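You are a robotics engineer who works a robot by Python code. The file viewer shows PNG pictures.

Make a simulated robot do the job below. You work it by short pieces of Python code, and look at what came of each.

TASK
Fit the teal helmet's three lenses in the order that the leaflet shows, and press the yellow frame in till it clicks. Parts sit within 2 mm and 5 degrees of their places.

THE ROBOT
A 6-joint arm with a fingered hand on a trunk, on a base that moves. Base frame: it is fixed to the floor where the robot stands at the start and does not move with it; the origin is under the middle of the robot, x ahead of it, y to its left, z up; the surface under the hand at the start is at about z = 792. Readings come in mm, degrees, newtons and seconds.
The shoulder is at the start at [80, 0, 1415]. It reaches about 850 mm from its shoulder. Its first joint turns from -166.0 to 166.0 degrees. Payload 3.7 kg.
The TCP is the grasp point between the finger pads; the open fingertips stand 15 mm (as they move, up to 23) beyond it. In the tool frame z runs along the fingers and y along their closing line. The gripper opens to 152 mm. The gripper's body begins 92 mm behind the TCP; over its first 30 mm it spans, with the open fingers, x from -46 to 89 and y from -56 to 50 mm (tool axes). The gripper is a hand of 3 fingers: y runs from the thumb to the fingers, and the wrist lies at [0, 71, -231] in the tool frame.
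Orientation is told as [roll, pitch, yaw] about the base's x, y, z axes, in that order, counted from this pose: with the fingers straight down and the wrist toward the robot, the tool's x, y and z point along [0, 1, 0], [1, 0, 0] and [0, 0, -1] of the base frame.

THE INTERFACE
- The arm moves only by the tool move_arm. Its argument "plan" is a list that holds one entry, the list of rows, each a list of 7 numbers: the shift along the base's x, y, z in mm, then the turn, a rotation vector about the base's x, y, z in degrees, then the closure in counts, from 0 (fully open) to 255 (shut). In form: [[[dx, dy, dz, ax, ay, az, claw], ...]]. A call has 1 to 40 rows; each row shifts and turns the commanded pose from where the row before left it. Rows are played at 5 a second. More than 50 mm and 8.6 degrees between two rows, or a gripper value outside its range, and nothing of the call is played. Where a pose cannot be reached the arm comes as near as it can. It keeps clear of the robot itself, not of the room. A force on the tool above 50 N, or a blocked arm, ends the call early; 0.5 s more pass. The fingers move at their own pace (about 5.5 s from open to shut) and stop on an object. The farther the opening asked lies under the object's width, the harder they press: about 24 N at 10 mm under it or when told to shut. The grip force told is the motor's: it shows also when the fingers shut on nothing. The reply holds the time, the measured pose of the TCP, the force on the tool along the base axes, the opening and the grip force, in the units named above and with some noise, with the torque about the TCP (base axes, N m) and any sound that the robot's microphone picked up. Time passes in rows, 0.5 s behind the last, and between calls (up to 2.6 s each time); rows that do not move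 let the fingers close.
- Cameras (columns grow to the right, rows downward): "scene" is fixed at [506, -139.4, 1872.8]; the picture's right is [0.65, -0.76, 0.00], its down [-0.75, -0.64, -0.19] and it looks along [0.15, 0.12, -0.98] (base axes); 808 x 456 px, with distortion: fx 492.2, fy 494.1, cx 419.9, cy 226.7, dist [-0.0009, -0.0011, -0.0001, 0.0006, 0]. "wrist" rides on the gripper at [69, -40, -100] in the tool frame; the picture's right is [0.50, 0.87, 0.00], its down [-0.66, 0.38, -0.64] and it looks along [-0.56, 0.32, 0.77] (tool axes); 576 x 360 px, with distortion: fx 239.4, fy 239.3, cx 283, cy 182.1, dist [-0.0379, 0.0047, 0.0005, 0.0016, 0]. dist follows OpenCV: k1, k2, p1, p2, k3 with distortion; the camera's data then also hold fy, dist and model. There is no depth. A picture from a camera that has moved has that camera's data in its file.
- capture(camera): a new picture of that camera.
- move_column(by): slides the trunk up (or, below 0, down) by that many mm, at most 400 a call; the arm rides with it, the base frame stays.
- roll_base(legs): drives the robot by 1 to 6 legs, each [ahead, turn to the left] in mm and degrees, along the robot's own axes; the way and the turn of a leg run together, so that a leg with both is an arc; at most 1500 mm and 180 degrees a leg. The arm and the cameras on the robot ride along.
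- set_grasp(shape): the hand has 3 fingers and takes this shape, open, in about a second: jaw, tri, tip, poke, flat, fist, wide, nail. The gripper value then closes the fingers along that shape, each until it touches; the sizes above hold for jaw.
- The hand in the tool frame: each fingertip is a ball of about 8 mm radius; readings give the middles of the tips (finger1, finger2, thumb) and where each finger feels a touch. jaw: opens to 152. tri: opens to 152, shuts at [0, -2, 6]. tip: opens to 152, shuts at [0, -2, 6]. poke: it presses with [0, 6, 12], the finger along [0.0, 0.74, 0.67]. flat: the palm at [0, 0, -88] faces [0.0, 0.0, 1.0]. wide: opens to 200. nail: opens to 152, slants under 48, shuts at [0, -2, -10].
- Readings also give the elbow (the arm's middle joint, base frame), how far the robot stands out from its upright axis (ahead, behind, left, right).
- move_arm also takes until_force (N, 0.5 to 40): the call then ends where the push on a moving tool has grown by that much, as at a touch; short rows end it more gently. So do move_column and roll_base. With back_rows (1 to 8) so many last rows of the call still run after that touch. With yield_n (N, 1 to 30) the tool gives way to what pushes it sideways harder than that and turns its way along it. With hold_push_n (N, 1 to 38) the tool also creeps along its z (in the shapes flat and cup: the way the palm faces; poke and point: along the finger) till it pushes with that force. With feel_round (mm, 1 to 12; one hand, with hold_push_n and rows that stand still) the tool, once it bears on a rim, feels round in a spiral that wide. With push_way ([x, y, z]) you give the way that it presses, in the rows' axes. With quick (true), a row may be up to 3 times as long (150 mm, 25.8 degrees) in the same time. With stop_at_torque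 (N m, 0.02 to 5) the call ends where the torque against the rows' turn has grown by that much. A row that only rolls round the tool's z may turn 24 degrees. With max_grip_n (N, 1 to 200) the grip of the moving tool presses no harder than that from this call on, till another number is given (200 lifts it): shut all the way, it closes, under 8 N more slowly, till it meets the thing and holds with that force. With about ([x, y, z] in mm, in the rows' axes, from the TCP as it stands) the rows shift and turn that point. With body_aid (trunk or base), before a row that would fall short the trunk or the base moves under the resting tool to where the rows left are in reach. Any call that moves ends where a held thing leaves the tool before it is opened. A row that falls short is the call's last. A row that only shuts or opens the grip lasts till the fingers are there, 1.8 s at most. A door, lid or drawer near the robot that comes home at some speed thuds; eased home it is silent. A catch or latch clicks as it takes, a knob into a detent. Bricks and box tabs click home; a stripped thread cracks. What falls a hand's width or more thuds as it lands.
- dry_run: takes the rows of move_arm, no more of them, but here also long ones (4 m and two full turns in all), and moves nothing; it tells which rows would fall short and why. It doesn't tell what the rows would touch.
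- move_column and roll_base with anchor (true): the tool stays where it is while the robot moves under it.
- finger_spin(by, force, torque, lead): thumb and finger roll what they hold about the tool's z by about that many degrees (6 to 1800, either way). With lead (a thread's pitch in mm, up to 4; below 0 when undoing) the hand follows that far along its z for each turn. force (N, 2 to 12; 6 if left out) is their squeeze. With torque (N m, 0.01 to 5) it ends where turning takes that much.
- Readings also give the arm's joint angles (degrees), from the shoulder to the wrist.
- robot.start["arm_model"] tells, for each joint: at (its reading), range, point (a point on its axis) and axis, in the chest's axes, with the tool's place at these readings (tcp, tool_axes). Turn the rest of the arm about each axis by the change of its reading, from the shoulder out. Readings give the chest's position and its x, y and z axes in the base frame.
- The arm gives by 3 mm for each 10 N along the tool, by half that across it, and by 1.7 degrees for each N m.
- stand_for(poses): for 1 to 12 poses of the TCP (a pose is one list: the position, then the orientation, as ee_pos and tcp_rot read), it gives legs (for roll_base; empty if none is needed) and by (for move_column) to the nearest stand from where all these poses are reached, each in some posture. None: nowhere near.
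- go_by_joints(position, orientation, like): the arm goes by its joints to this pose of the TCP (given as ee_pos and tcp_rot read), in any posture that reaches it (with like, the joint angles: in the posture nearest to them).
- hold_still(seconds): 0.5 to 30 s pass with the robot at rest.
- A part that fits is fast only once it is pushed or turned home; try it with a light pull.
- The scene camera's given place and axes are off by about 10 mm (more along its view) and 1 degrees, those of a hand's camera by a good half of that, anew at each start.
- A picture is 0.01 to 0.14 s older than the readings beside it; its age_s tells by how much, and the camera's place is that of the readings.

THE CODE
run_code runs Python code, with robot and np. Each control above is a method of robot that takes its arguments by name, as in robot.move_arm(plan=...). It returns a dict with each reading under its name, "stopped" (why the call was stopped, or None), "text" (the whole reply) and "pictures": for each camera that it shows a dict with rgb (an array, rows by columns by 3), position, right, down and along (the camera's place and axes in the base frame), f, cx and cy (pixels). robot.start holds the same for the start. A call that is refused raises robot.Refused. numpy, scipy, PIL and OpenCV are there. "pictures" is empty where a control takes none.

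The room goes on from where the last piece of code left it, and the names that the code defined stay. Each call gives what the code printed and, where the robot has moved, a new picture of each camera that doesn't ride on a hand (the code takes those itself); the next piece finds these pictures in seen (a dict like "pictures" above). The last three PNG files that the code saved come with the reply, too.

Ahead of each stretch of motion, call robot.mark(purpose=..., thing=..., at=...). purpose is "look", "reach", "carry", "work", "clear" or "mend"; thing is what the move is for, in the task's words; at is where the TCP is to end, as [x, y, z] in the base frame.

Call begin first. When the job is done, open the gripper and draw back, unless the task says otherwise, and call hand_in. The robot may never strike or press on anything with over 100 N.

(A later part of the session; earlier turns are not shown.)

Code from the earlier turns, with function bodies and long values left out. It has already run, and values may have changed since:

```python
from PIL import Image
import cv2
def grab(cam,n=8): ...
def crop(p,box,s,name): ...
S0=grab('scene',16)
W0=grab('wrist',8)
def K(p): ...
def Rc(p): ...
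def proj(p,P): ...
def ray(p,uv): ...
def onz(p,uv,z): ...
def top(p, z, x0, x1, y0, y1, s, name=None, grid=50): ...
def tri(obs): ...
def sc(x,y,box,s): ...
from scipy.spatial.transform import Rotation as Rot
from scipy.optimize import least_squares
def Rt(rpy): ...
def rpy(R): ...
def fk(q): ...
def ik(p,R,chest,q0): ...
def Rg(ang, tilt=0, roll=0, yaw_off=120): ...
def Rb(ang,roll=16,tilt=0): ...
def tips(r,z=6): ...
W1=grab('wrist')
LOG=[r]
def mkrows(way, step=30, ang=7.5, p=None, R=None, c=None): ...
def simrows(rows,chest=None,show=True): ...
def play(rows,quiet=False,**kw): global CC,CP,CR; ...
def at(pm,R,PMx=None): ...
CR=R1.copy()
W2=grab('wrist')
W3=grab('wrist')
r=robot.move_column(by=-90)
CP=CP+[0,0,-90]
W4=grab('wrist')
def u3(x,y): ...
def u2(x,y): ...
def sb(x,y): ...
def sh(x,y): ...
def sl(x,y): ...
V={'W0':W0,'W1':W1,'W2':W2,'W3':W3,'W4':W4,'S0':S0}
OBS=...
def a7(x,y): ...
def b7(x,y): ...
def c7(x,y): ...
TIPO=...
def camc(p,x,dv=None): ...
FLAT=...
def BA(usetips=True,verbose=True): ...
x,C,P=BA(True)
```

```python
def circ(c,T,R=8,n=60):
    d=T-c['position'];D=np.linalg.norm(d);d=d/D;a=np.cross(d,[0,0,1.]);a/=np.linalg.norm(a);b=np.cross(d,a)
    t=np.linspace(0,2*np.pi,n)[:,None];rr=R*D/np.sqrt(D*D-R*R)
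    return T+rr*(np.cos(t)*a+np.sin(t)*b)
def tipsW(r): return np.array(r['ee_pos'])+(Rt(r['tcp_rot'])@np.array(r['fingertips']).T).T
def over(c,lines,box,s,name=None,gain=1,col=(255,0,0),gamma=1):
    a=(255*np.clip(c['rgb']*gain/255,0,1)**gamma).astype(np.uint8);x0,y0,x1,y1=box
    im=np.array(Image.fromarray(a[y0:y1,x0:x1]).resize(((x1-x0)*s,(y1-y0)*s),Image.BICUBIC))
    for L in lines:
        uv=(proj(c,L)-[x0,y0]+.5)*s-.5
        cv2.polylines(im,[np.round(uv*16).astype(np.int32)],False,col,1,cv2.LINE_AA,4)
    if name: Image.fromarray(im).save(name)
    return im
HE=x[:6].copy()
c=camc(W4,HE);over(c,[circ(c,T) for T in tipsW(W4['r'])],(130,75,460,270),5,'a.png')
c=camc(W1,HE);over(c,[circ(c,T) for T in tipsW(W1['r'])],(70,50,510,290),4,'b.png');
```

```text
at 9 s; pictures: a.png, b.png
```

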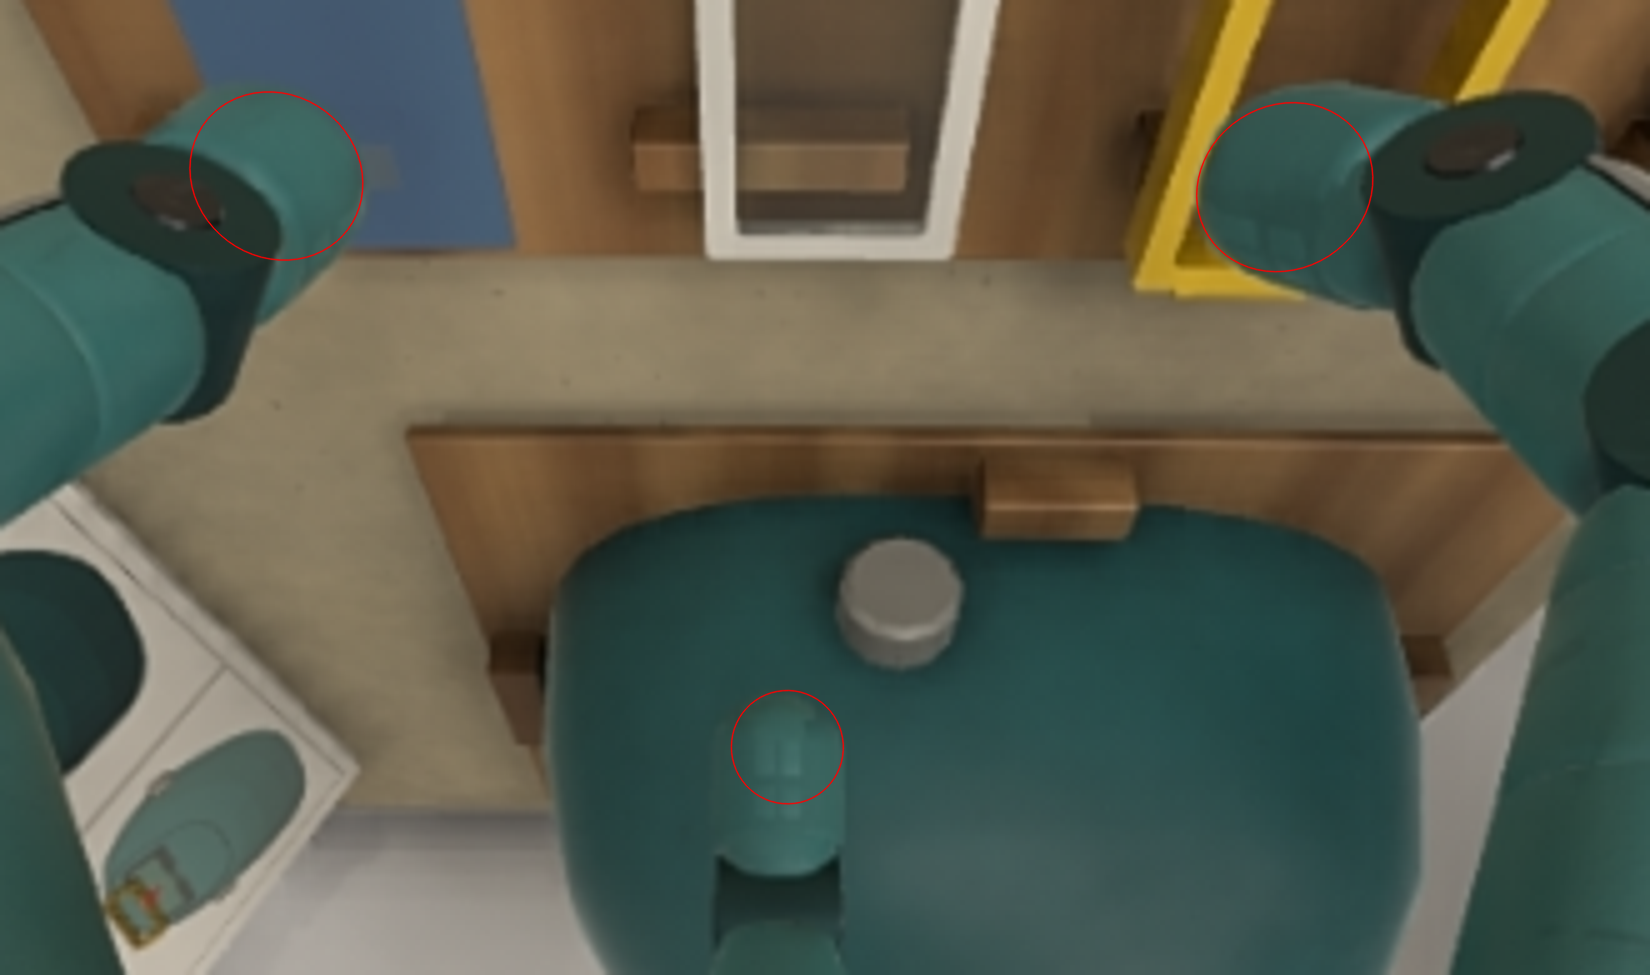

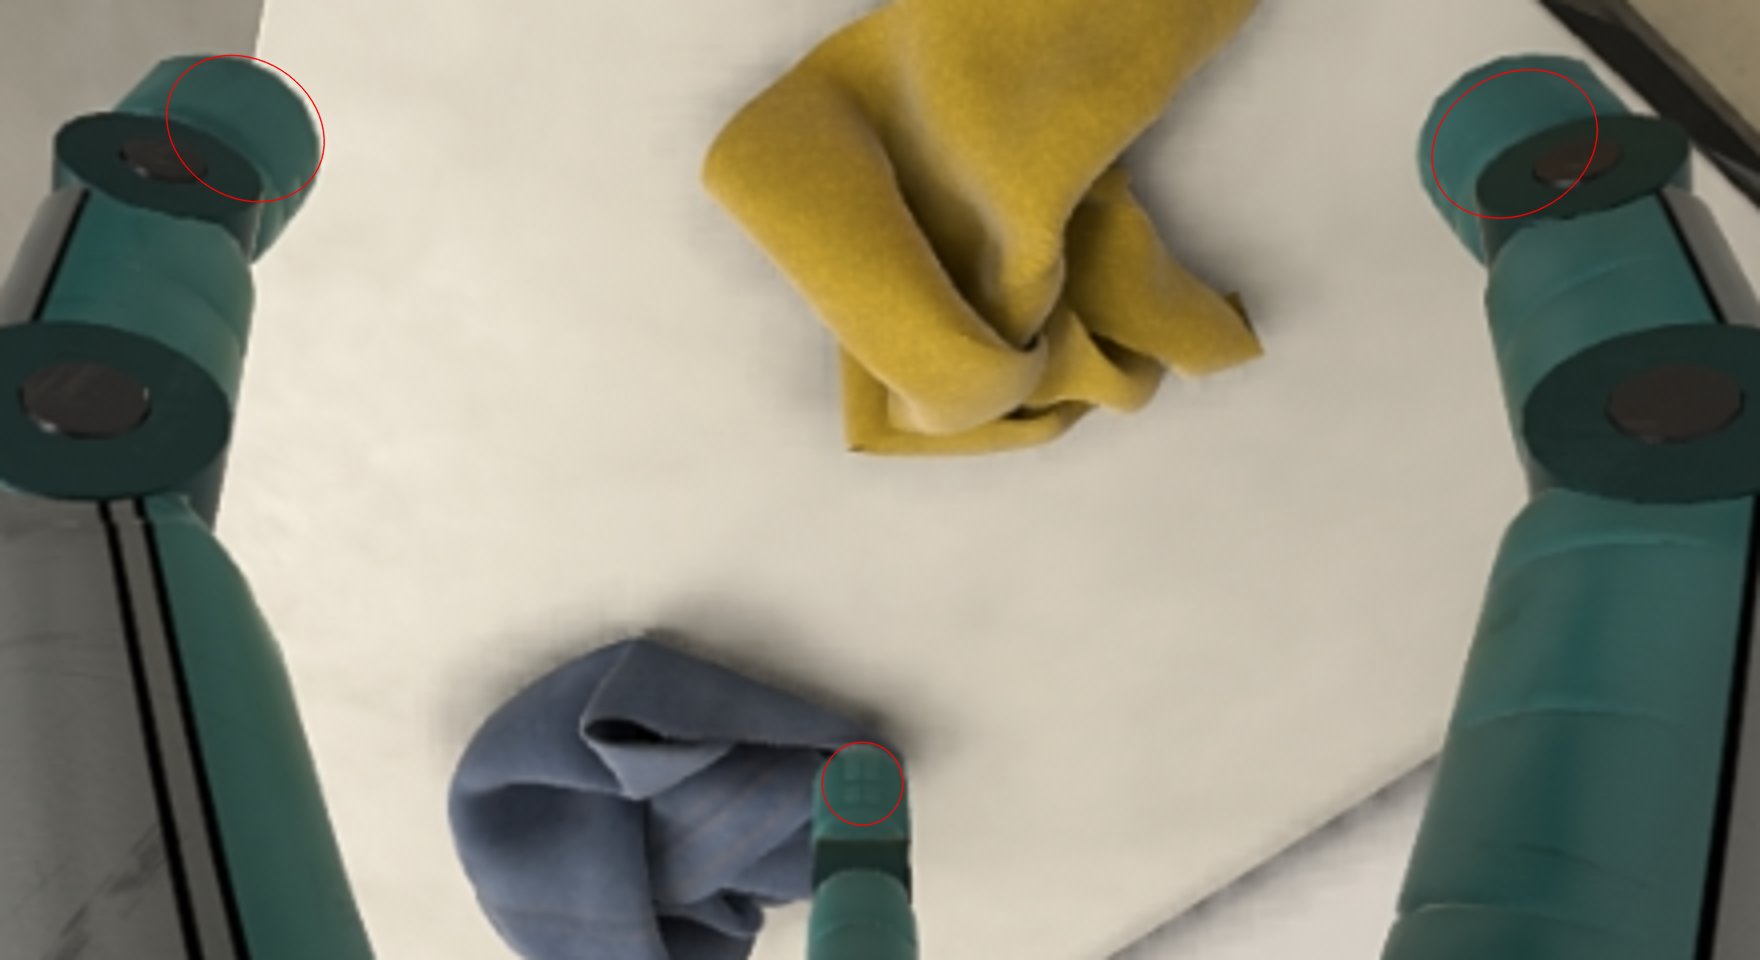

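```python
TIPO=[('W4',tips(57)[2],[a7(*q) for q in [(530,680),(565,730),(580,785),(570,835)]]),
      ('W4',tips(57)[0],[b7(*q) for q in [(250,705),(220,760),(207,815),(220,860)]]),
      ('W4',tips(57)[1],[u3(857,641)]),('W0',tips(84)[1],[sc(285,91,(250,225),8),sc(230,108,(250,225),8),sc(340,115,(250,225),8)])]
SYM=[('W1',sc(85,399,(70,50),4),sc(1675,404,(70,50),4)),('W1',sc(162,158,(70,50),4),sc(1577,162,(70,50),4)),('W4',u3(254,449),u3(1455,451)),('W1',sc(320,150,(70,50),4),sc(1419,155,(70,50),4))]
NS=np.array([.5,.866,0])
FIXSZ=True
def BA(verbose=True):
    ws=[v for v in V if v[0]=='W'];ks=list(OBS)
    P0=np.array([tri([(V[v],uv) for v,uv in OBS[k].items()])[0] for k in ks])
    def un(x):
        C={v:camc(V[v],x[:6],x[13+6*i:19+6*i]) for i,v in enumerate(ws)};C['S0']=camc(S0,x[6:12])
        return C,dict(zip(ks,x[13+6*len(ws):].reshape(-1,3)))
    def f(x):
        C,P=un(x);res=[x[:3]/6,x[3:6]/.7,x[6:9]/15,x[9:12]/1.2,[(x[12]-8)/.4]]
        for i,v in enumerate(ws): res.append(x[13+6*i:19+6*i]/np.array([.6,.6,.6,.1,.1,.1])/(3 if v=='W1' else 1))
        for v in C:
            kk=[k for k in ks if v in OBS[k]]
            if kk: res.append(((proj(C[v],[P[k] for k in kk])-np.array([OBS[k][v] for k in kk]))/(.7 if v in('W0','W1') else .35)).ravel())
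        for g in FLAT:
            z=np.array([P[k][2] for k in g if k in P]);res.append((z-z.mean())/.2)
        for v,t,uv in TIPO:
            c=camc(V[v],x[:6]);rr=V[v]['r'];T=np.array(rr['ee_pos'])+Rt(rr['tcp_rot'])@t
            res.append((np.linalg.norm(np.cross(ray(c,uv),T-c['position']),axis=1)-x[12])/.5)
        for v,a,b in SYM:
            c=camc(V[v],x[:6]);rr=V[v]['r'];R=Rt(rr['tcp_rot']);o=R.T@(c['position']-rr['ee_pos']);da,db=ray(c,[a,b])@R
            M=np.eye(3)-2*np.outer(NS,NS);D=95.
            e=(o+da*D)-M@(o+db*D);res.append((e-da*(e@da))/.3)
        return np.concatenate(res)
    x0=np.r_[np.zeros(12),8,np.zeros(6*len(ws)),P0.ravel()]
    s=least_squares(f,x0,loss='soft_l1',f_scale=2)
    sd=np.sqrt(np.diag(np.linalg.inv(s.jac.T@s.jac)))
    C,P=un(s.x)
    print('rms',np.sqrt(np.mean(s.fun**2)),'wrist',s.x[:6],sd[:6],'scene',s.x[6:12],'R',s.x[12])
    for i,v in enumerate(ws): print(v,s.x[13+6*i:19+6*i])
    if verbose:
        for j,k in enumerate(ks): print(k,P[k],sd[13+6*len(ws)+3*j:][:3],max(np.abs(proj(C[v],P[k])[0]-uv).max() for v,uv in OBS[k].items()).round(1))
    return s.x,C,P
for v in ('W0','W2','W3','W4'):
    rr=V[v]['r'];R=Rt(rr['tcp_rot']);print(v,R.T@(V[v]['position']-rr['ee_pos']),(Rc(V[v])@R).round(3).tolist())
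x,C,P=BA(False);HE=x[:6].copy();SE=x[6:12].copy()
def rect(n):
    a,b,c,d=[P[n+k] for k in('NR','NL','FL','FR')]
    l=(b-a+c-d)/2;w=(c-b+d-a)/2
    return (a+b+c+d)/4,np.degrees(np.arctan2(-l[0],l[1])),np.linalg.norm(l),np.linalg.norm(w)
for n in ('w','wi','b','y'): print(n,rect(n))
print(P['pNR'],P['pNL'],P['rFL'],P['gFL'])
```

```text
W0 [  69.5   -39.88 -101.13] [[0.501, 0.865, -0.001], [-0.662, 0.382, -0.645], [-0.558, 0.324, 0.764]]
W2 [  69.77  -41.5  -100.37] [[0.501, 0.865, 0.0], [-0.662, 0.384, -0.644], [-0.557, 0.323, 0.765]]
W3 [ 70.12 -41.04 -99.18] [[0.499, 0.866, 0.001], [-0.663, 0.382, -0.644], [-0.558, 0.321, 0.765]]
W4 [ 67.98 -39.98 -99.08] [[0.499, 0.867, -0.0], [-0.663, 0.381, -0.645], [-0.559, 0.322, 0.764]]
rms 0.7029763778550193 wrist [ 1.3   4.73 -3.51  0.15  0.7   0.31] [0.27 0.5  0.83 0.12 0.12 0.07] scene [ 2.63 -1.61 -1.02 -0.29  1.05  0.29] R 8.153921841860768
W0 [ 0.08  0.23  0.18  0.04 -0.03 -0.02]
W1 [ 0.71  0.58  0.17  0.05 -0.03  0.15]
W2 [ 0.05 -0.22  0.35 -0.02 -0.07 -0.21]
W3 [-0.16  0.66 -0.33  0.1  -0.15  0.17]
W4 [-0.06 -0.78 -0.22 -0.15  0.1   0.03]
w (array([ 746.4 , -141.84,  800.88]), np.float64(-9.290859115653314), np.float64(108.34077443666655), np.float64(51.43899720857821))
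wi (array([ 746.56, -142.1 ,  800.89]), np.float64(-9.295523528462518), np.float64(95.23185981965582), np.float64(38.37569748218722))
b (array([ 836.85, -156.3 ,  798.47]), np.float64(-8.813274821193636), np.float64(107.95607999755038), np.float64(51.18419275954172))
y (array([ 660.19, -128.51,  808.74]), np.float64(-8.825092440252202), np.float64(108.18026087280485), np.float64(51.27915188637902))
[712.33  76.95 932.74] [729.33 193.02 932.78] [907.62 -95.79 783.04] [593.18 -64.21 799.4 ]
at 9 s; pictures: none, as the robot has not moved
```

```python
CT=np.array([69.28,-40,-100.]);_s=0.6443;_c=np.sqrt(1-_s*_s)
RT=np.array([[.5,.8660254,0],[-.8660254*_c,.5*_c,-_s],[-.8660254*_s,.5*_s,_c]])
def fuse(p):
    rr=p['r'];Ra=Rt(rr['tcp_rot']);Rb_=Rc(p).T@RT
    R=Rot.from_matrix([Ra,Rb_]).mean().as_matrix()
    t=(np.array(rr['ee_pos'])+p['position']-R@CT)/2
    q=dict(p);q['r']=dict(rr);q['r']['ee_pos']=t;q['r']['tcp_rot']=rpy(R);q['t']=t;q['R']=R
    q['position']=t+R@CT;q['right'],q['down'],q['along']=RT@R.T
    return q
for v in list(V):
    if v[0]=='W': V[v]=fuse(V[v]);print(v,V[v]['t'],rpy(V[v]['R']))
print(CP,rpy(CR))
x,C,P=BA(False);HE=x[:6].copy();SE=x[6:12].copy()
for n in ('w','wi','b','y'): print(n,rect(n))
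print(P['pNR'],P['pNL'],P['rFL'],P['gFL'])
def shot(name,r,n=8):
    p=grab('wrist',n);p['r']=r;p=fuse(p);p['cmd']=(CP.copy(),CR.copy());VV[name]=p
    crop(p,(0,0,576,360),3,'a.png');print('fused-cmd',p['t']-CP,np.degrees(Rot.from_matrix(p['R']@CR.T).as_rotvec()));return p
VV=dict(V)
```

```text
W0 [ 488.72 -348.79 1063.29] [-0.01  0.05  0.03]
W1 [ 632.55 -426.24 1063.97] [ 0.02 -0.1  -8.03]
W2 [ 715.11 -234.59 1009.85] [-5.91 -8.19 80.95]
W3 [ 755.8  -159.03  997.32] [-13.79  -7.88 142.87]
W4 [ 755.72 -159.17  908.33] [-13.91  -7.92 142.77]
[ 755.36 -158.22  906.1 ] [-13.95  -7.92 142.97]
rms 0.7215498034157075 wrist [-0.15  5.65 -3.72  0.17  0.41  0.37] [0.27 0.48 0.8  0.12 0.12 0.07] scene [ 5.42 -1.79 -3.92 -0.28  1.23  0.54] R 7.801257732401321
W0 [ 0.25  0.24  0.29  0.05 -0.07 -0.03]
W1 [1.26 0.75 0.02 0.04 0.06 0.2 ]
W2 [-0.36 -0.38  0.44 -0.07 -0.05 -0.15]
W3 [-0.08  0.2  -0.53  0.07 -0.19  0.16]
W4 [ 0.04 -0.15 -0.22 -0.12  0.09 -0.  ]
w (array([ 746.64, -141.29,  801.68]), np.float64(-9.03734575857936), np.float64(108.58035461059124), np.float64(51.52400141148314))
wi (array([ 746.81, -141.57,  801.7 ]), np.float64(-9.033709140106374), np.float64(95.43355767754143), np.float64(38.43705078006553))
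b (array([ 837.33, -155.32,  799.09]), np.float64(-8.560481093962851), np.float64(108.23880175685863), np.float64(51.252248566661905))
y (array([ 660.28, -128.45,  809.81]), np.float64(-8.573547424623658), np.float64(108.36560719086971), np.float64(51.34720642980754))
[711.67  77.42 934.11] [728.15 193.84 934.17] [907.75 -94.46 783.95] [592.82 -64.3  800.53]
at 9 s; pictures: none, as the robot has not moved
```

```python
def toolray(uv):
    p=V['W4'];c=camc(p,HE);return p['R'].T@(c['position']-p['t']),ray(c,uv)@p['R']
def knuck(uv,i,off=9.5):
    o,d=toolray(uv);d=d[0];e=tips(1,0)[i];n=np.cross([0,0,1],e);n=n*np.sign(n@o)
    t=(off-n@o)/(n@d);Q=o+t*d;return Q@e,Q[2]
print('thumb',knuck(u3(497,344),2),knuck(u3(254,449),2,10.5))
print('f1',knuck(u3(1273,314),0),knuck(u3(1455,451),0,10.5))
print('open',knuck(u2(927,181),0),knuck(u2(978,301),0,10.5))
print('disc ends',knuck(u3(1211,330),0),knuck(u3(1348,305),0))
```

```text
thumb (np.float64(60.195290143247746), np.float64(-18.745146553905983)) (np.float64(69.53549361813991), np.float64(-52.79570998627929))
f1 (np.float64(67.4495931707837), np.float64(-16.583344087149783)) (np.float64(68.81491989705233), np.float64(-51.546089428148974))
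open (np.float64(80.4302887072061), np.float64(-18.790044758286015)) (np.float64(69.46909520956527), np.float64(-52.16317536034567))
disc ends (np.float64(60.52884370406977), np.float64(-13.87066994514629)) (np.float64(74.10807268957598), np.float64(-21.632668152898745))
at 9 s; pictures: none, as the robot has not moved
```

```python
CP=CP+[0.4,-0.9,1.5]
GW=np.array([746.7,-141.4,800.2]);RW=Rb(-9.0)
g=at(GW,RW)
rows=mkrows([(g+[0,-3,45],RW,130,3),(g+[0,0,18],RW,130,2),(g,RW,130,3)]);simrows(rows)
robot.mark(purpose='reach',thing='white lens',at=g.tolist())
r=play(rows)
p=shot('W5',r)
def box(cen,ang,L=108,W=51):
    a=np.radians(ang);u=np.array([np.cos(a),np.sin(a),0]);v=np.array([-np.sin(a),np.cos(a),0])
    return np.array([np.array(cen)+i*u*W/2+j*v*L/2 for i,j in((-1,-1),(-1,1),(1,1),(1,-1),(-1,-1))])
def dense(L,n=12): return np.concatenate([np.linspace(L[i],L[i+1],n) for i in range(len(L)-1)])
c=camc(p,HE);over(c,[circ(c,T) for T in tipsW(p['r'])]+[dense(box([746.7,-141.4,801.7],-9.03))],(0,0,576,360),3,'a.png');
```

```text
[ 754. -149.  891.] [-14.  -8. 143.] 103 [  11.   27.   90.    1.  -82. -156.] 0.0
[ 751. -138.  873.] [-14.  -8. 142.] 117 [  10.   25.   89.   -0.  -80. -155.] 0.0
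[ 749. -128.  856.] [-14.  -8. 142.] 130 [   9.   23.   88.   -1.  -77. -153.] 0.0
[ 749. -126.  843.] [-14.  -8. 142.] 130 [   9.   23.   86.   -1.  -75. -153.] 0.0
[ 749. -125.  829.] [-14.  -8. 142.] 130 [   9.   22.   84.   -1.  -72. -153.] 0.0
[ 749. -125.  823.] [-14.  -8. 142.] 130 [   9.   22.   83.   -1.  -71. -153.] 0.0
[ 749. -125.  817.] [-14.  -8. 142.] 130 [   9.   22.   82.   -1.  -69. -152.] 0.0
[ 749. -125.  811.] [-14.  -8. 142.] 130 [   9.   22.   81.   -1.  -68. -152.] 0.0
clock: 10.6
ee_pos: [749.8, -124.1, 811.6]
tcp_rot: [-13.7, -8.1, 142.0]
force: [0.2, 0.2, -0.2]
torque: [0.0, -0.01, 0.02]
width: 73.8
finger_force: 0.0
shape: jaw
fingertips: [[39.6, 22.6, 6.2], [-38.7, 22.9, 6.0], [0.2, -45.3, 6.2]]
joint angles: [8.3, 21.9, 0.0, 80.5, -1.6, -68.2, -152.3]
elbow: [432.4, -70.4, 1021.0]
joints allow a turn about the tool's z of: [110.0, -10.0]
trunk travel left (down, up): [-685.0, 155.0]
robot x, y, heading: [199.3, -14.3, -8.0]
stands out: [634.0, 268.0, 304.0, 304.0]
chest position: [200.7, -13.5, 1324.0]
chest axes: [[0.9903, -0.1392, -0.0001], [0.1392, 0.9903, 0.0], [0.0001, 0.0, 1.0]]
stopped None meas-cmd [0.45 0.56 0.3 ] [-0.08  0.29  0.06]
fused-cmd [ 0.84  0.84 -0.41] [-0.05  0.2   0.12]
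at 11 s; pictures: scene, a.png
```

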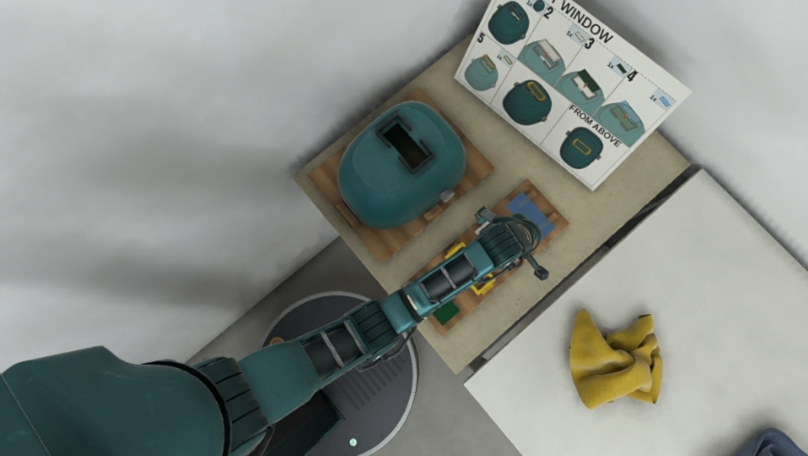

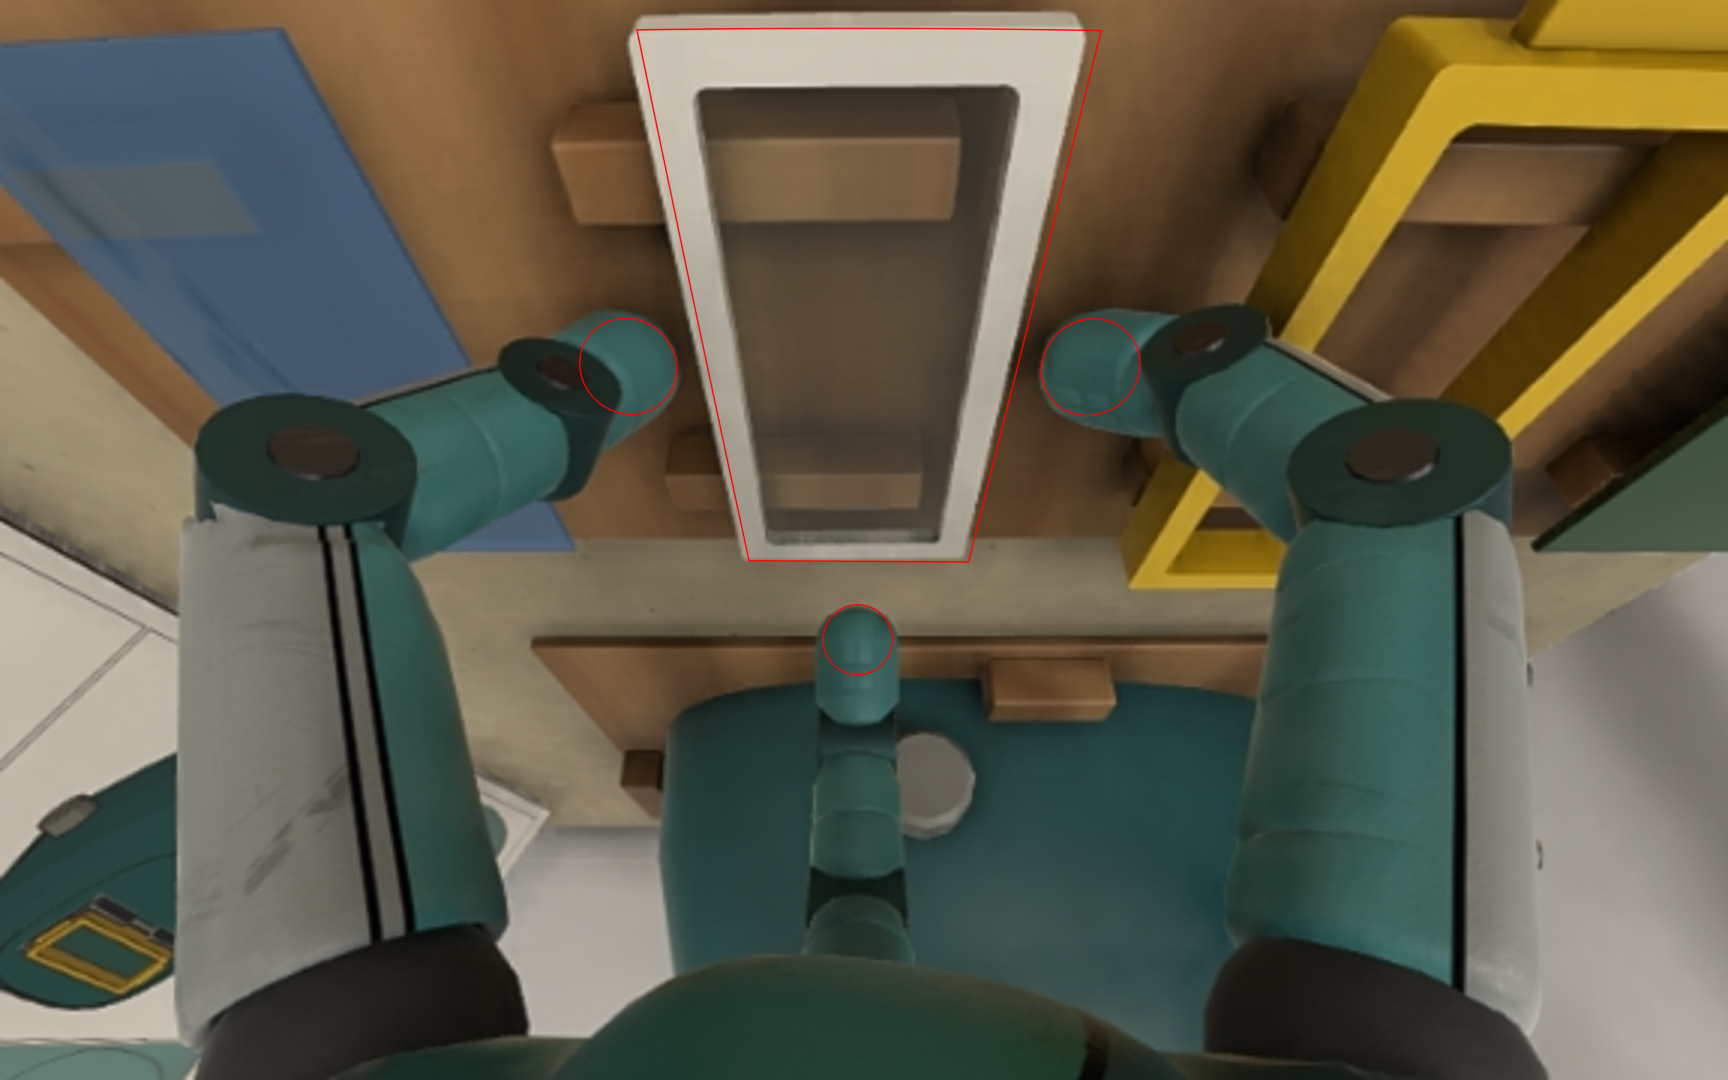

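```python
from scipy.ndimage import map_coordinates, gaussian_filter1d
def edgepts(p,a,b,n=20,w=3,sign=0,ch=None):
    # a,b: pixel ends (or polyline); returns subpixel edge points
    img=(p['rgb']/255.)**2.2
    L=np.linspace(a,b,n);t=(b-a)/np.linalg.norm(b-a);nn=np.array([-t[1],t[0]]);s=np.arange(-w-1,w+1.01,.1);out=[]
    for q in L:
        pr=0
        for k in(-1,0,1):
            Q=q+t*k+s[:,None]*nn
            pr=pr+np.stack([map_coordinates(img[...,c],[Q[:,1],Q[:,0]],order=1,mode='nearest') for c in range(3)],1)
        g=gaussian_filter1d(pr,5,axis=0,order=1,mode='nearest')
        m=np.linalg.norm(g,axis=1) if sign==0 else sign*(g@(np.ones(3) if ch is None else ch))
        m[:10]=0;m[-10:]=0
        out.append(q+nn*s[np.argmax(m)])
    return np.array(out)
def lineres(c,uv,A,B):
    d=ray(c,uv);n=np.cross(A-c['position'],B-c['position']);n/=np.linalg.norm(n);return (d@n)*c['f']
def showpts(p,pts,box,s,name,gamma=1):
    x0,y0,x1,y1=box;im=over(p,[],box,s,gamma=gamma)
    for uv in np.concatenate(pts):
        q=(uv-[x0,y0]+.5)*s-.5;cv2.circle(im,tuple(np.round(q).astype(int).tolist()),2,(255,0,0),-1)
    Image.fromarray(im).save(name)
def fitrect(c,E,x0,L=108,W=51,free=False):
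    # E: dict side->pts ; sides N,L,F,R ; x: centre, yaw, [tilt about long, tilt about short]
    def cor(x):
        M=Rot.from_euler('ZXY',[x[3],x[4] if free else 0,x[5] if free==2 else 0],degrees=True).as_matrix()
        return [x[:3]+M@[i*W/2,j*L/2,0] for i,j in((-1,-1),(-1,1),(1,1),(1,-1),(-1,-1))]
    def f(x):
        q=cor(x);return np.concatenate([lineres(c,E[k],q[i],q[i+1]) for i,k in enumerate('NLFR') if k in E]+[x[4:]*1e-3])
    s=least_squares(f,np.r_[x0,0,0],loss='soft_l1',f_scale=.3)
    return s.x,round(float(np.sqrt(np.mean(s.fun**2))),2)
p=VV['W5'];c=camc(p,HE)
E={'F':edgepts(p,u3(638,80),u3(740,540)),'N':edgepts(p,u3(1077,80),u3(972,540)),'L':edgepts(p,u3(765,561),u3(950,562),w=2),'R':edgepts(p,u3(660,29),u3(1050,29),w=2)}
Ei={'F':edgepts(p,u3(700,120),u3(763,520)),'N':edgepts(p,u3(1015,120),u3(944,520)),'L':edgepts(p,u3(780,544),u3(925,544),w=1.5),'R':edgepts(p,u3(720,88),u3(995,87),w=2)}
showpts(p,list(E.values())+list(Ei.values()),(180,0,400,200),5,'a.png')
for fr in(0,1,2):
    print(fitrect(c,E,[746,-141,801,-9],free=fr),fitrect(c,Ei,[746,-141,801,-9],96,39,free=fr))
print('tips',p['t']+(p['R']@tips(38.7).T).T)
V['W5']=p
for k,uv in {'wFR':(626,30),'wNR':(1088,29),'wFL':(745,561),'wNL':(967,562),'wiFR':(695,88),'wiNR':(1022,87),'wiFL':(767,545),'wiNL':(939,544),'bNR':(285,32),'bNL':(577,552),'yFL':(1127,588),'yFR':(1441,66),'yiFR':(1458,125),'yiFL':(1165,573),'hFR':(531,644),'lBL':(551,812),'gFL':(1540,551)}.items(): OBS[k]['W5']=u3(*uv)
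x,C,P=BA(False)
for n in ('w','wi','b','y'): print(n,rect(n))
print(P['pNR'],P['pNL'],P['rFL'],P['gFL'])
```

```text
(array([ 748.04, -141.54,  801.16,   -8.93,    0.  ,    0.  ]), 0.23) (array([ 747.99, -141.25,  800.8 ,   -8.92,    0.  ,    0.  ]), 0.26)
(array([ 748.03, -141.62,  801.26,   -8.94,   -0.2 ,    0.  ]), 0.2) (array([ 747.98, -141.31,  800.86,   -8.92,   -0.1 ,    0.  ]), 0.26)
(array([ 747.9 , -141.6 ,  801.28,   -9.02,   -0.19,   -1.2 ]), 0.07) (array([ 747.89, -141.33,  800.91,   -9.02,   -0.1 ,   -1.58]), 0.18)
tips [[ 714.42 -135.4   799.92]
 [ 756.2   -85.43  815.74]
 [ 780.65 -145.75  799.7 ]]
rms 0.7508880932646399 wrist [-0.11  5.73 -3.71  0.15  0.43  0.37] [0.26 0.45 0.76 0.1  0.12 0.07] scene [ 3.26 -1.75 -6.22 -0.31  1.14  0.49] R 7.801994950280928
W0 [ 0.3   0.24  0.33  0.05 -0.08 -0.03]
W1 [1.34 0.62 0.14 0.03 0.02 0.16]
W2 [-0.33 -0.38  0.67 -0.07 -0.08 -0.16]
W3 [ 0.02  0.29 -0.58  0.08 -0.27  0.12]
W4 [ 0.45 -0.1  -0.66 -0.07  0.04 -0.01]
W5 [-0.62 -0.12  0.17 -0.07  0.09  0.03]
w (array([ 747.17, -140.99,  801.12]), np.float64(-8.813915947075099), np.float64(108.77773952545445), np.float64(51.564029416966875))
wi (array([ 747.27, -141.38,  801.13]), np.float64(-9.134565086727838), np.float64(95.71872090505923), np.float64(38.6041712979023))
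b (array([ 837.89, -155.16,  798.76]), np.float64(-8.641016746038796), np.float64(108.50190831666333), np.float64(51.36981720328835))
y (array([ 660.47, -127.78,  808.54]), np.float64(-8.576723610681787), np.float64(108.69081746771492), np.float64(51.46821772071076))
[712.04  78.6  933.54] [728.7  195.38 933.61] [908.94 -93.93 782.92] [592.82 -63.29 798.76]
at 11 s; pictures: a.png
```

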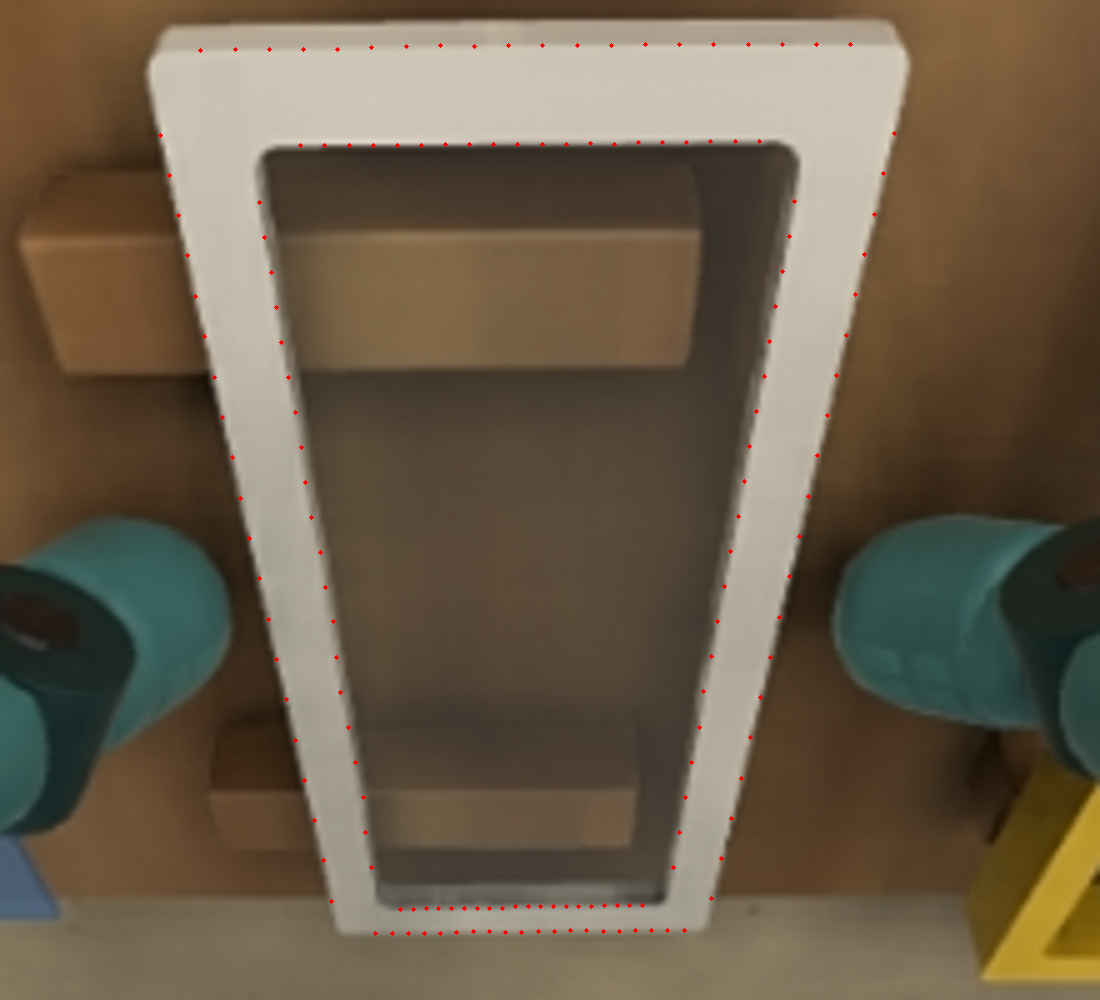

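```python
robot.mark(purpose='reach',thing='white lens',at=CP.tolist())
r=play([[0,0,0,0,0,0,163]]*3,max_grip_n=12)
p=shot('W6',r)
c=camc(p,HE);over(c,[circ(c,T) for T in tipsW(p['r'])],(0,0,576,360),3,'a.png');
```

```text
clock: 12.3
ee_pos: [749.7, -124.1, 811.7]
tcp_rot: [-13.7, -8.0, 142.0]
force: [-0.3, -0.1, 0.4]
mean force: [0.14, 0.13, -0.05]
torque: [0.03, 0.01, -0.02]
width: 54.4
finger_force: 1.6
shape: jaw
fingertips: [[32.4, 17.5, 5.8], [-25.2, 14.2, 5.2], [0.3, -37.2, 5.9]]
touch: [[29.6, 12.6, 6.1], -, [3.2, -29.9, 5.6]]
joint angles: [8.3, 21.8, 0.0, 80.6, -1.7, -68.2, -152.3]
elbow: [432.5, -69.4, 1019.8]
joints allow a turn about the tool's z of: [110.0, -10.0]
trunk travel left (down, up): [-685.0, 155.0]
robot x, y, heading: [199.3, -14.3, -8.0]
stands out: [630.0, 268.0, 304.0, 304.0]
chest position: [200.6, -13.5, 1324.0]
chest axes: [[0.9903, -0.1392, -0.0001], [0.1392, 0.9903, 0.0], [0.0001, 0.0, 1.0]]
stopped None meas-cmd [0.35 0.56 0.4 ] [-0.14  0.21  0.06]
fused-cmd [ 0.73  0.86 -0.29] [-0.09  0.14  0.11]
at 12 s; pictures: scene, a.png
```

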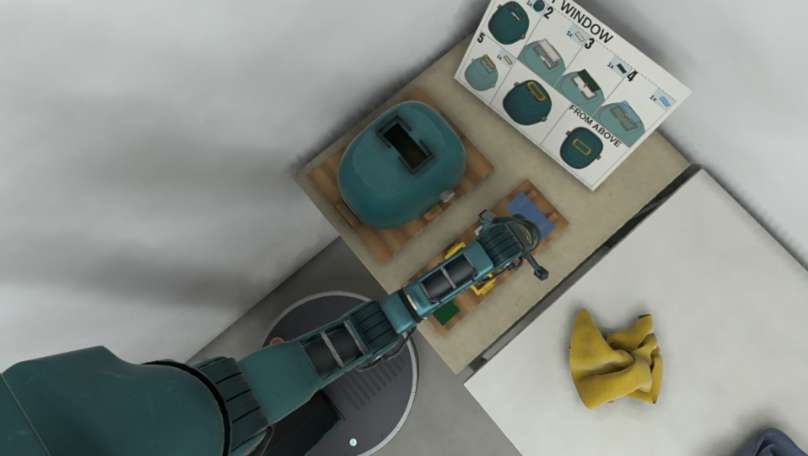

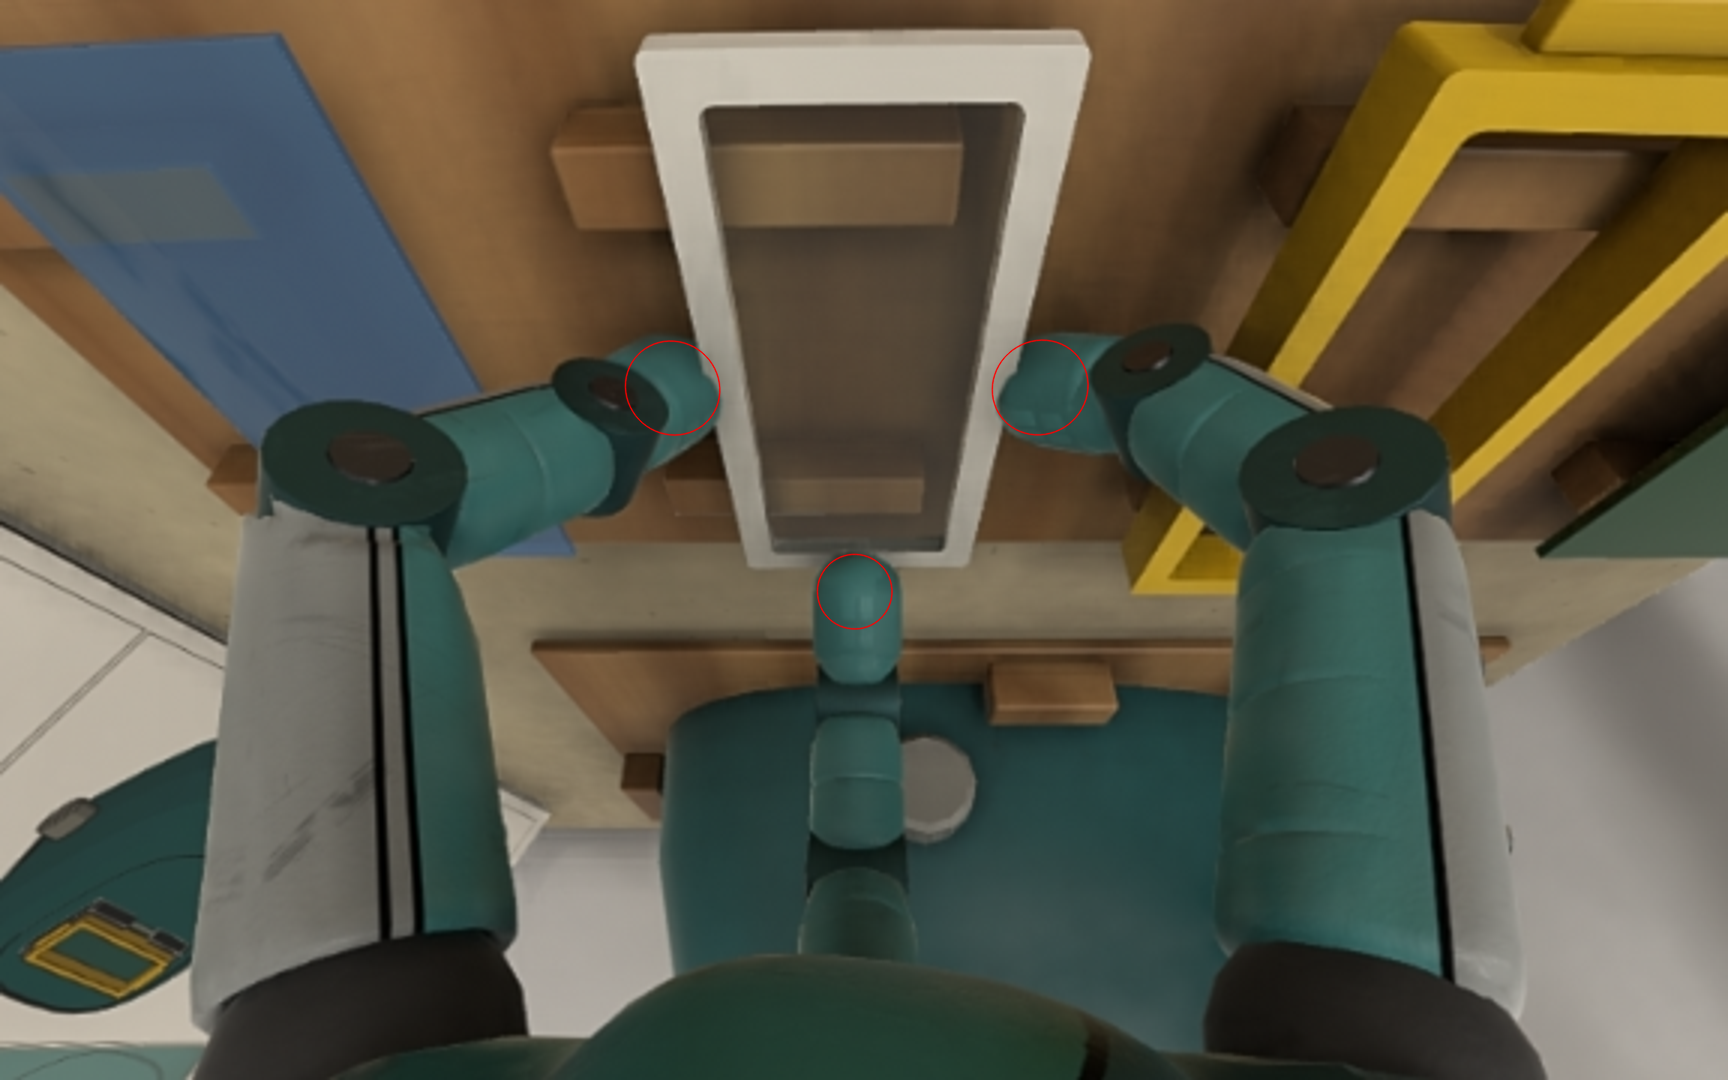

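```python
r=robot.hold_still(seconds=0.5);LOG.append(r)
def brief(r): print({k:r.get(k) for k in('clock','stopped','ee_pos','force','mean force','torque','width','finger_force','fingertips','touch','sound') if k in r})
brief(r);print(r.keys())
p=shot('W7',r)
```

```text
{'clock': 12.8, 'stopped': None, 'ee_pos': [749.6, -124.1, 811.8], 'force': [0.3, -0.8, 0.4], 'mean force': [0.25, -0.04, -0.2], 'torque': [0.04, 0.01, -0.02], 'width': 55.5, 'finger_force': 3.2, 'fingertips': [[32.4, 17.5, 5.8], [-27.9, 16.3, 4.6], [0.3, -37.2, 5.9]], 'touch': [[29.0, 13.0, 6.2], None, [2.8, -31.5, 6.1]]}
dict_keys(['stopped', 'text', 'clock', 'ee_pos', 'tcp_rot', 'force', 'mean force', 'torque', 'width', 'finger_force', 'shape', 'fingertips', 'touch', 'joint angles', 'elbow', 'trunk travel left (down, up)', 'robot x, y, heading', 'stands out', 'chest position', 'chest axes', 'pictures'])
fused-cmd [ 0.69  0.86 -0.14] [-0.09  0.14  0.1 ]
at 13 s; pictures: scene, a.png
```

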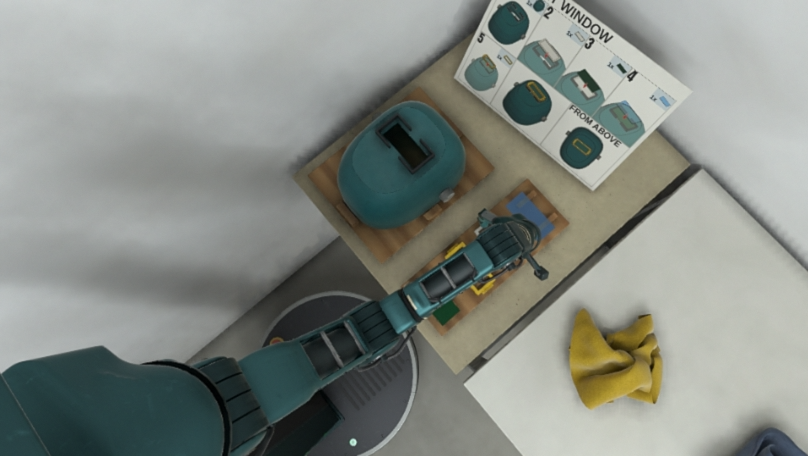

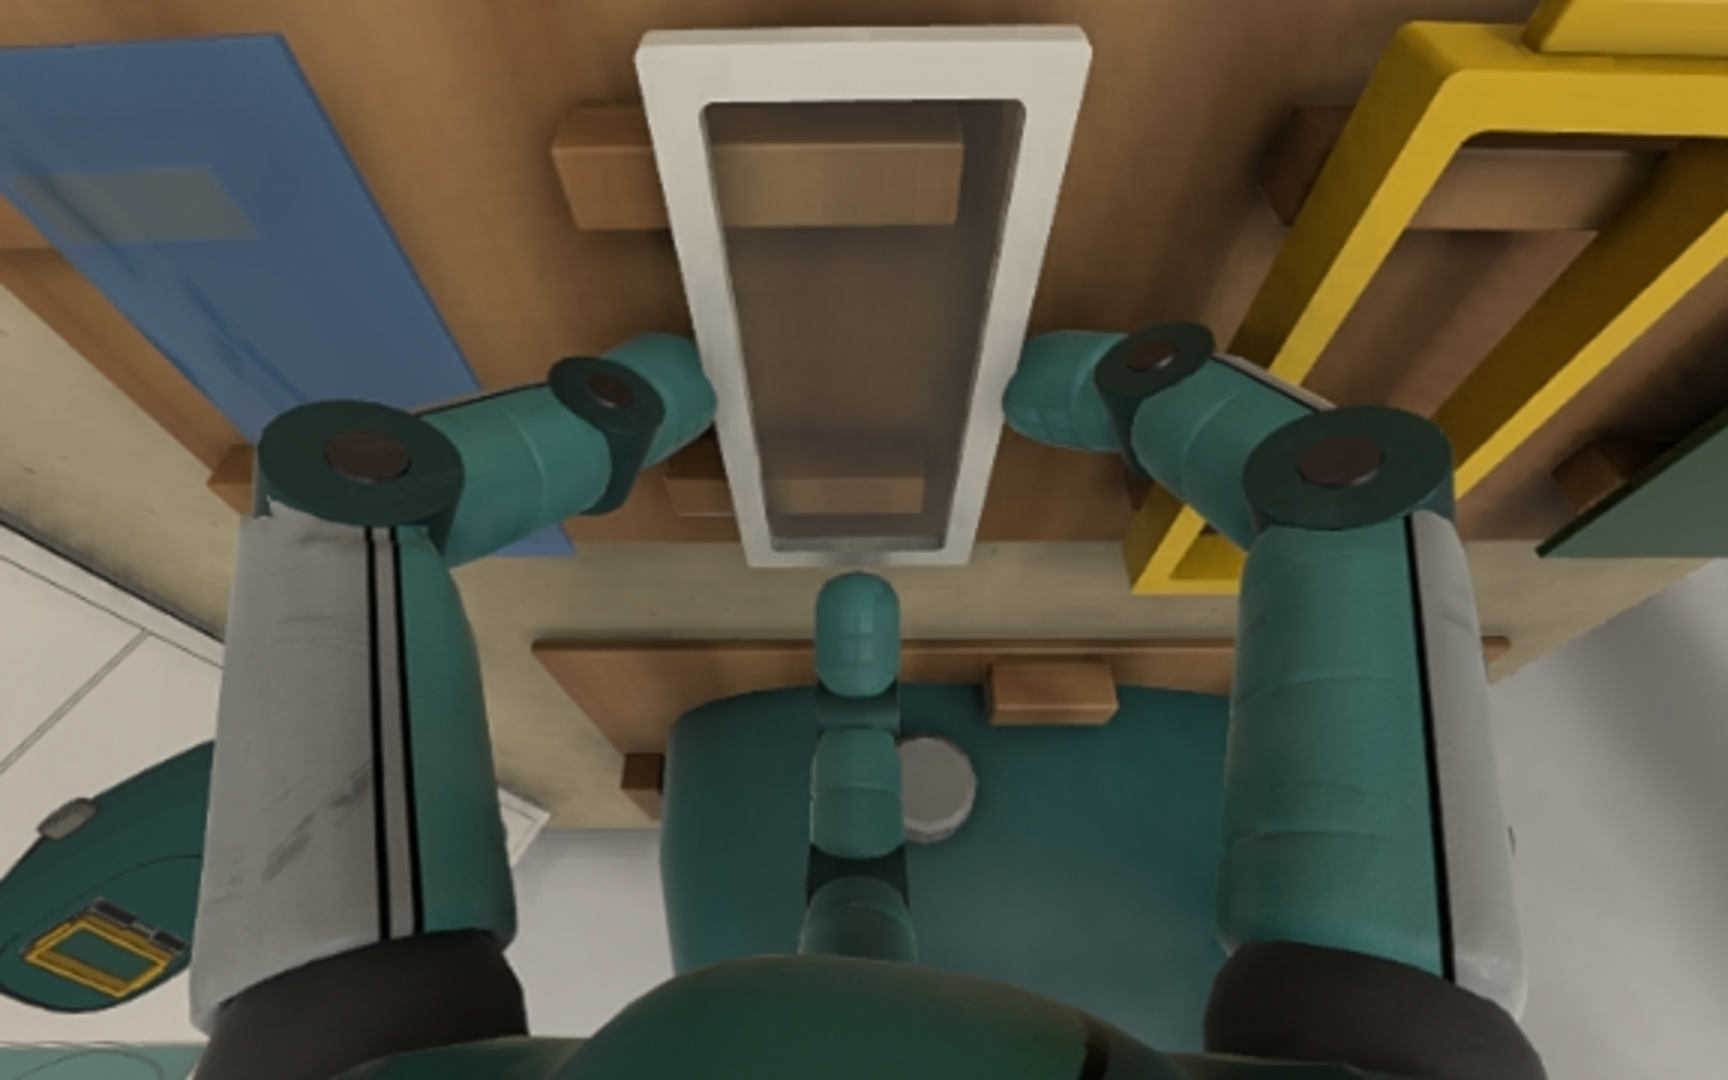

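```python
robot.mark(purpose='carry',thing='white lens',at=(CP+[0,0,50]).tolist())
r=play([[0,0,0,0,0,0,169]]+[[0,0,d,0,0,0,169] for d in (4,8,12,14,12)]);
p=shot('W8',r)
```

```text
clock: 14.5
ee_pos: [748.7, -123.5, 860.2]
tcp_rot: [-13.7, -8.0, 142.0]
force: [-0.2, -0.4, -0.1]
torque: [0.01, -0.04, -0.02]
width: 53.4
finger_force: 5.1
shape: jaw
fingertips: [[32.4, 17.5, 5.8], [-23.4, 14.1, 3.7], [-0.8, -36.0, 6.3]]
touch: [[29.0, 12.7, 5.8], -, [3.3, -31.4, 6.2]]
joint angles: [8.3, 23.2, 0.0, 89.2, -1.6, -78.1, -152.6]
elbow: [442.5, -70.8, 1024.5]
joints allow a turn about the tool's z of: [80.0, -10.0]
trunk travel left (down, up): [-685.0, 155.0]
robot x, y, heading: [199.3, -14.3, -8.0]
stands out: [629.0, 268.0, 304.0, 304.0]
chest position: [200.6, -13.5, 1324.0]
chest axes: [[0.9903, -0.1392, 0.0], [0.1392, 0.9903, 0.0], [0.0, 0.0, 1.0]]
stopped None meas-cmd [-0.65  1.16 -1.1 ] [-0.14  0.21  0.06]
fused-cmd [-0.68  0.95 -0.84] [-0.09  0.18  0.04]
at 15 s; pictures: scene, a.png
```

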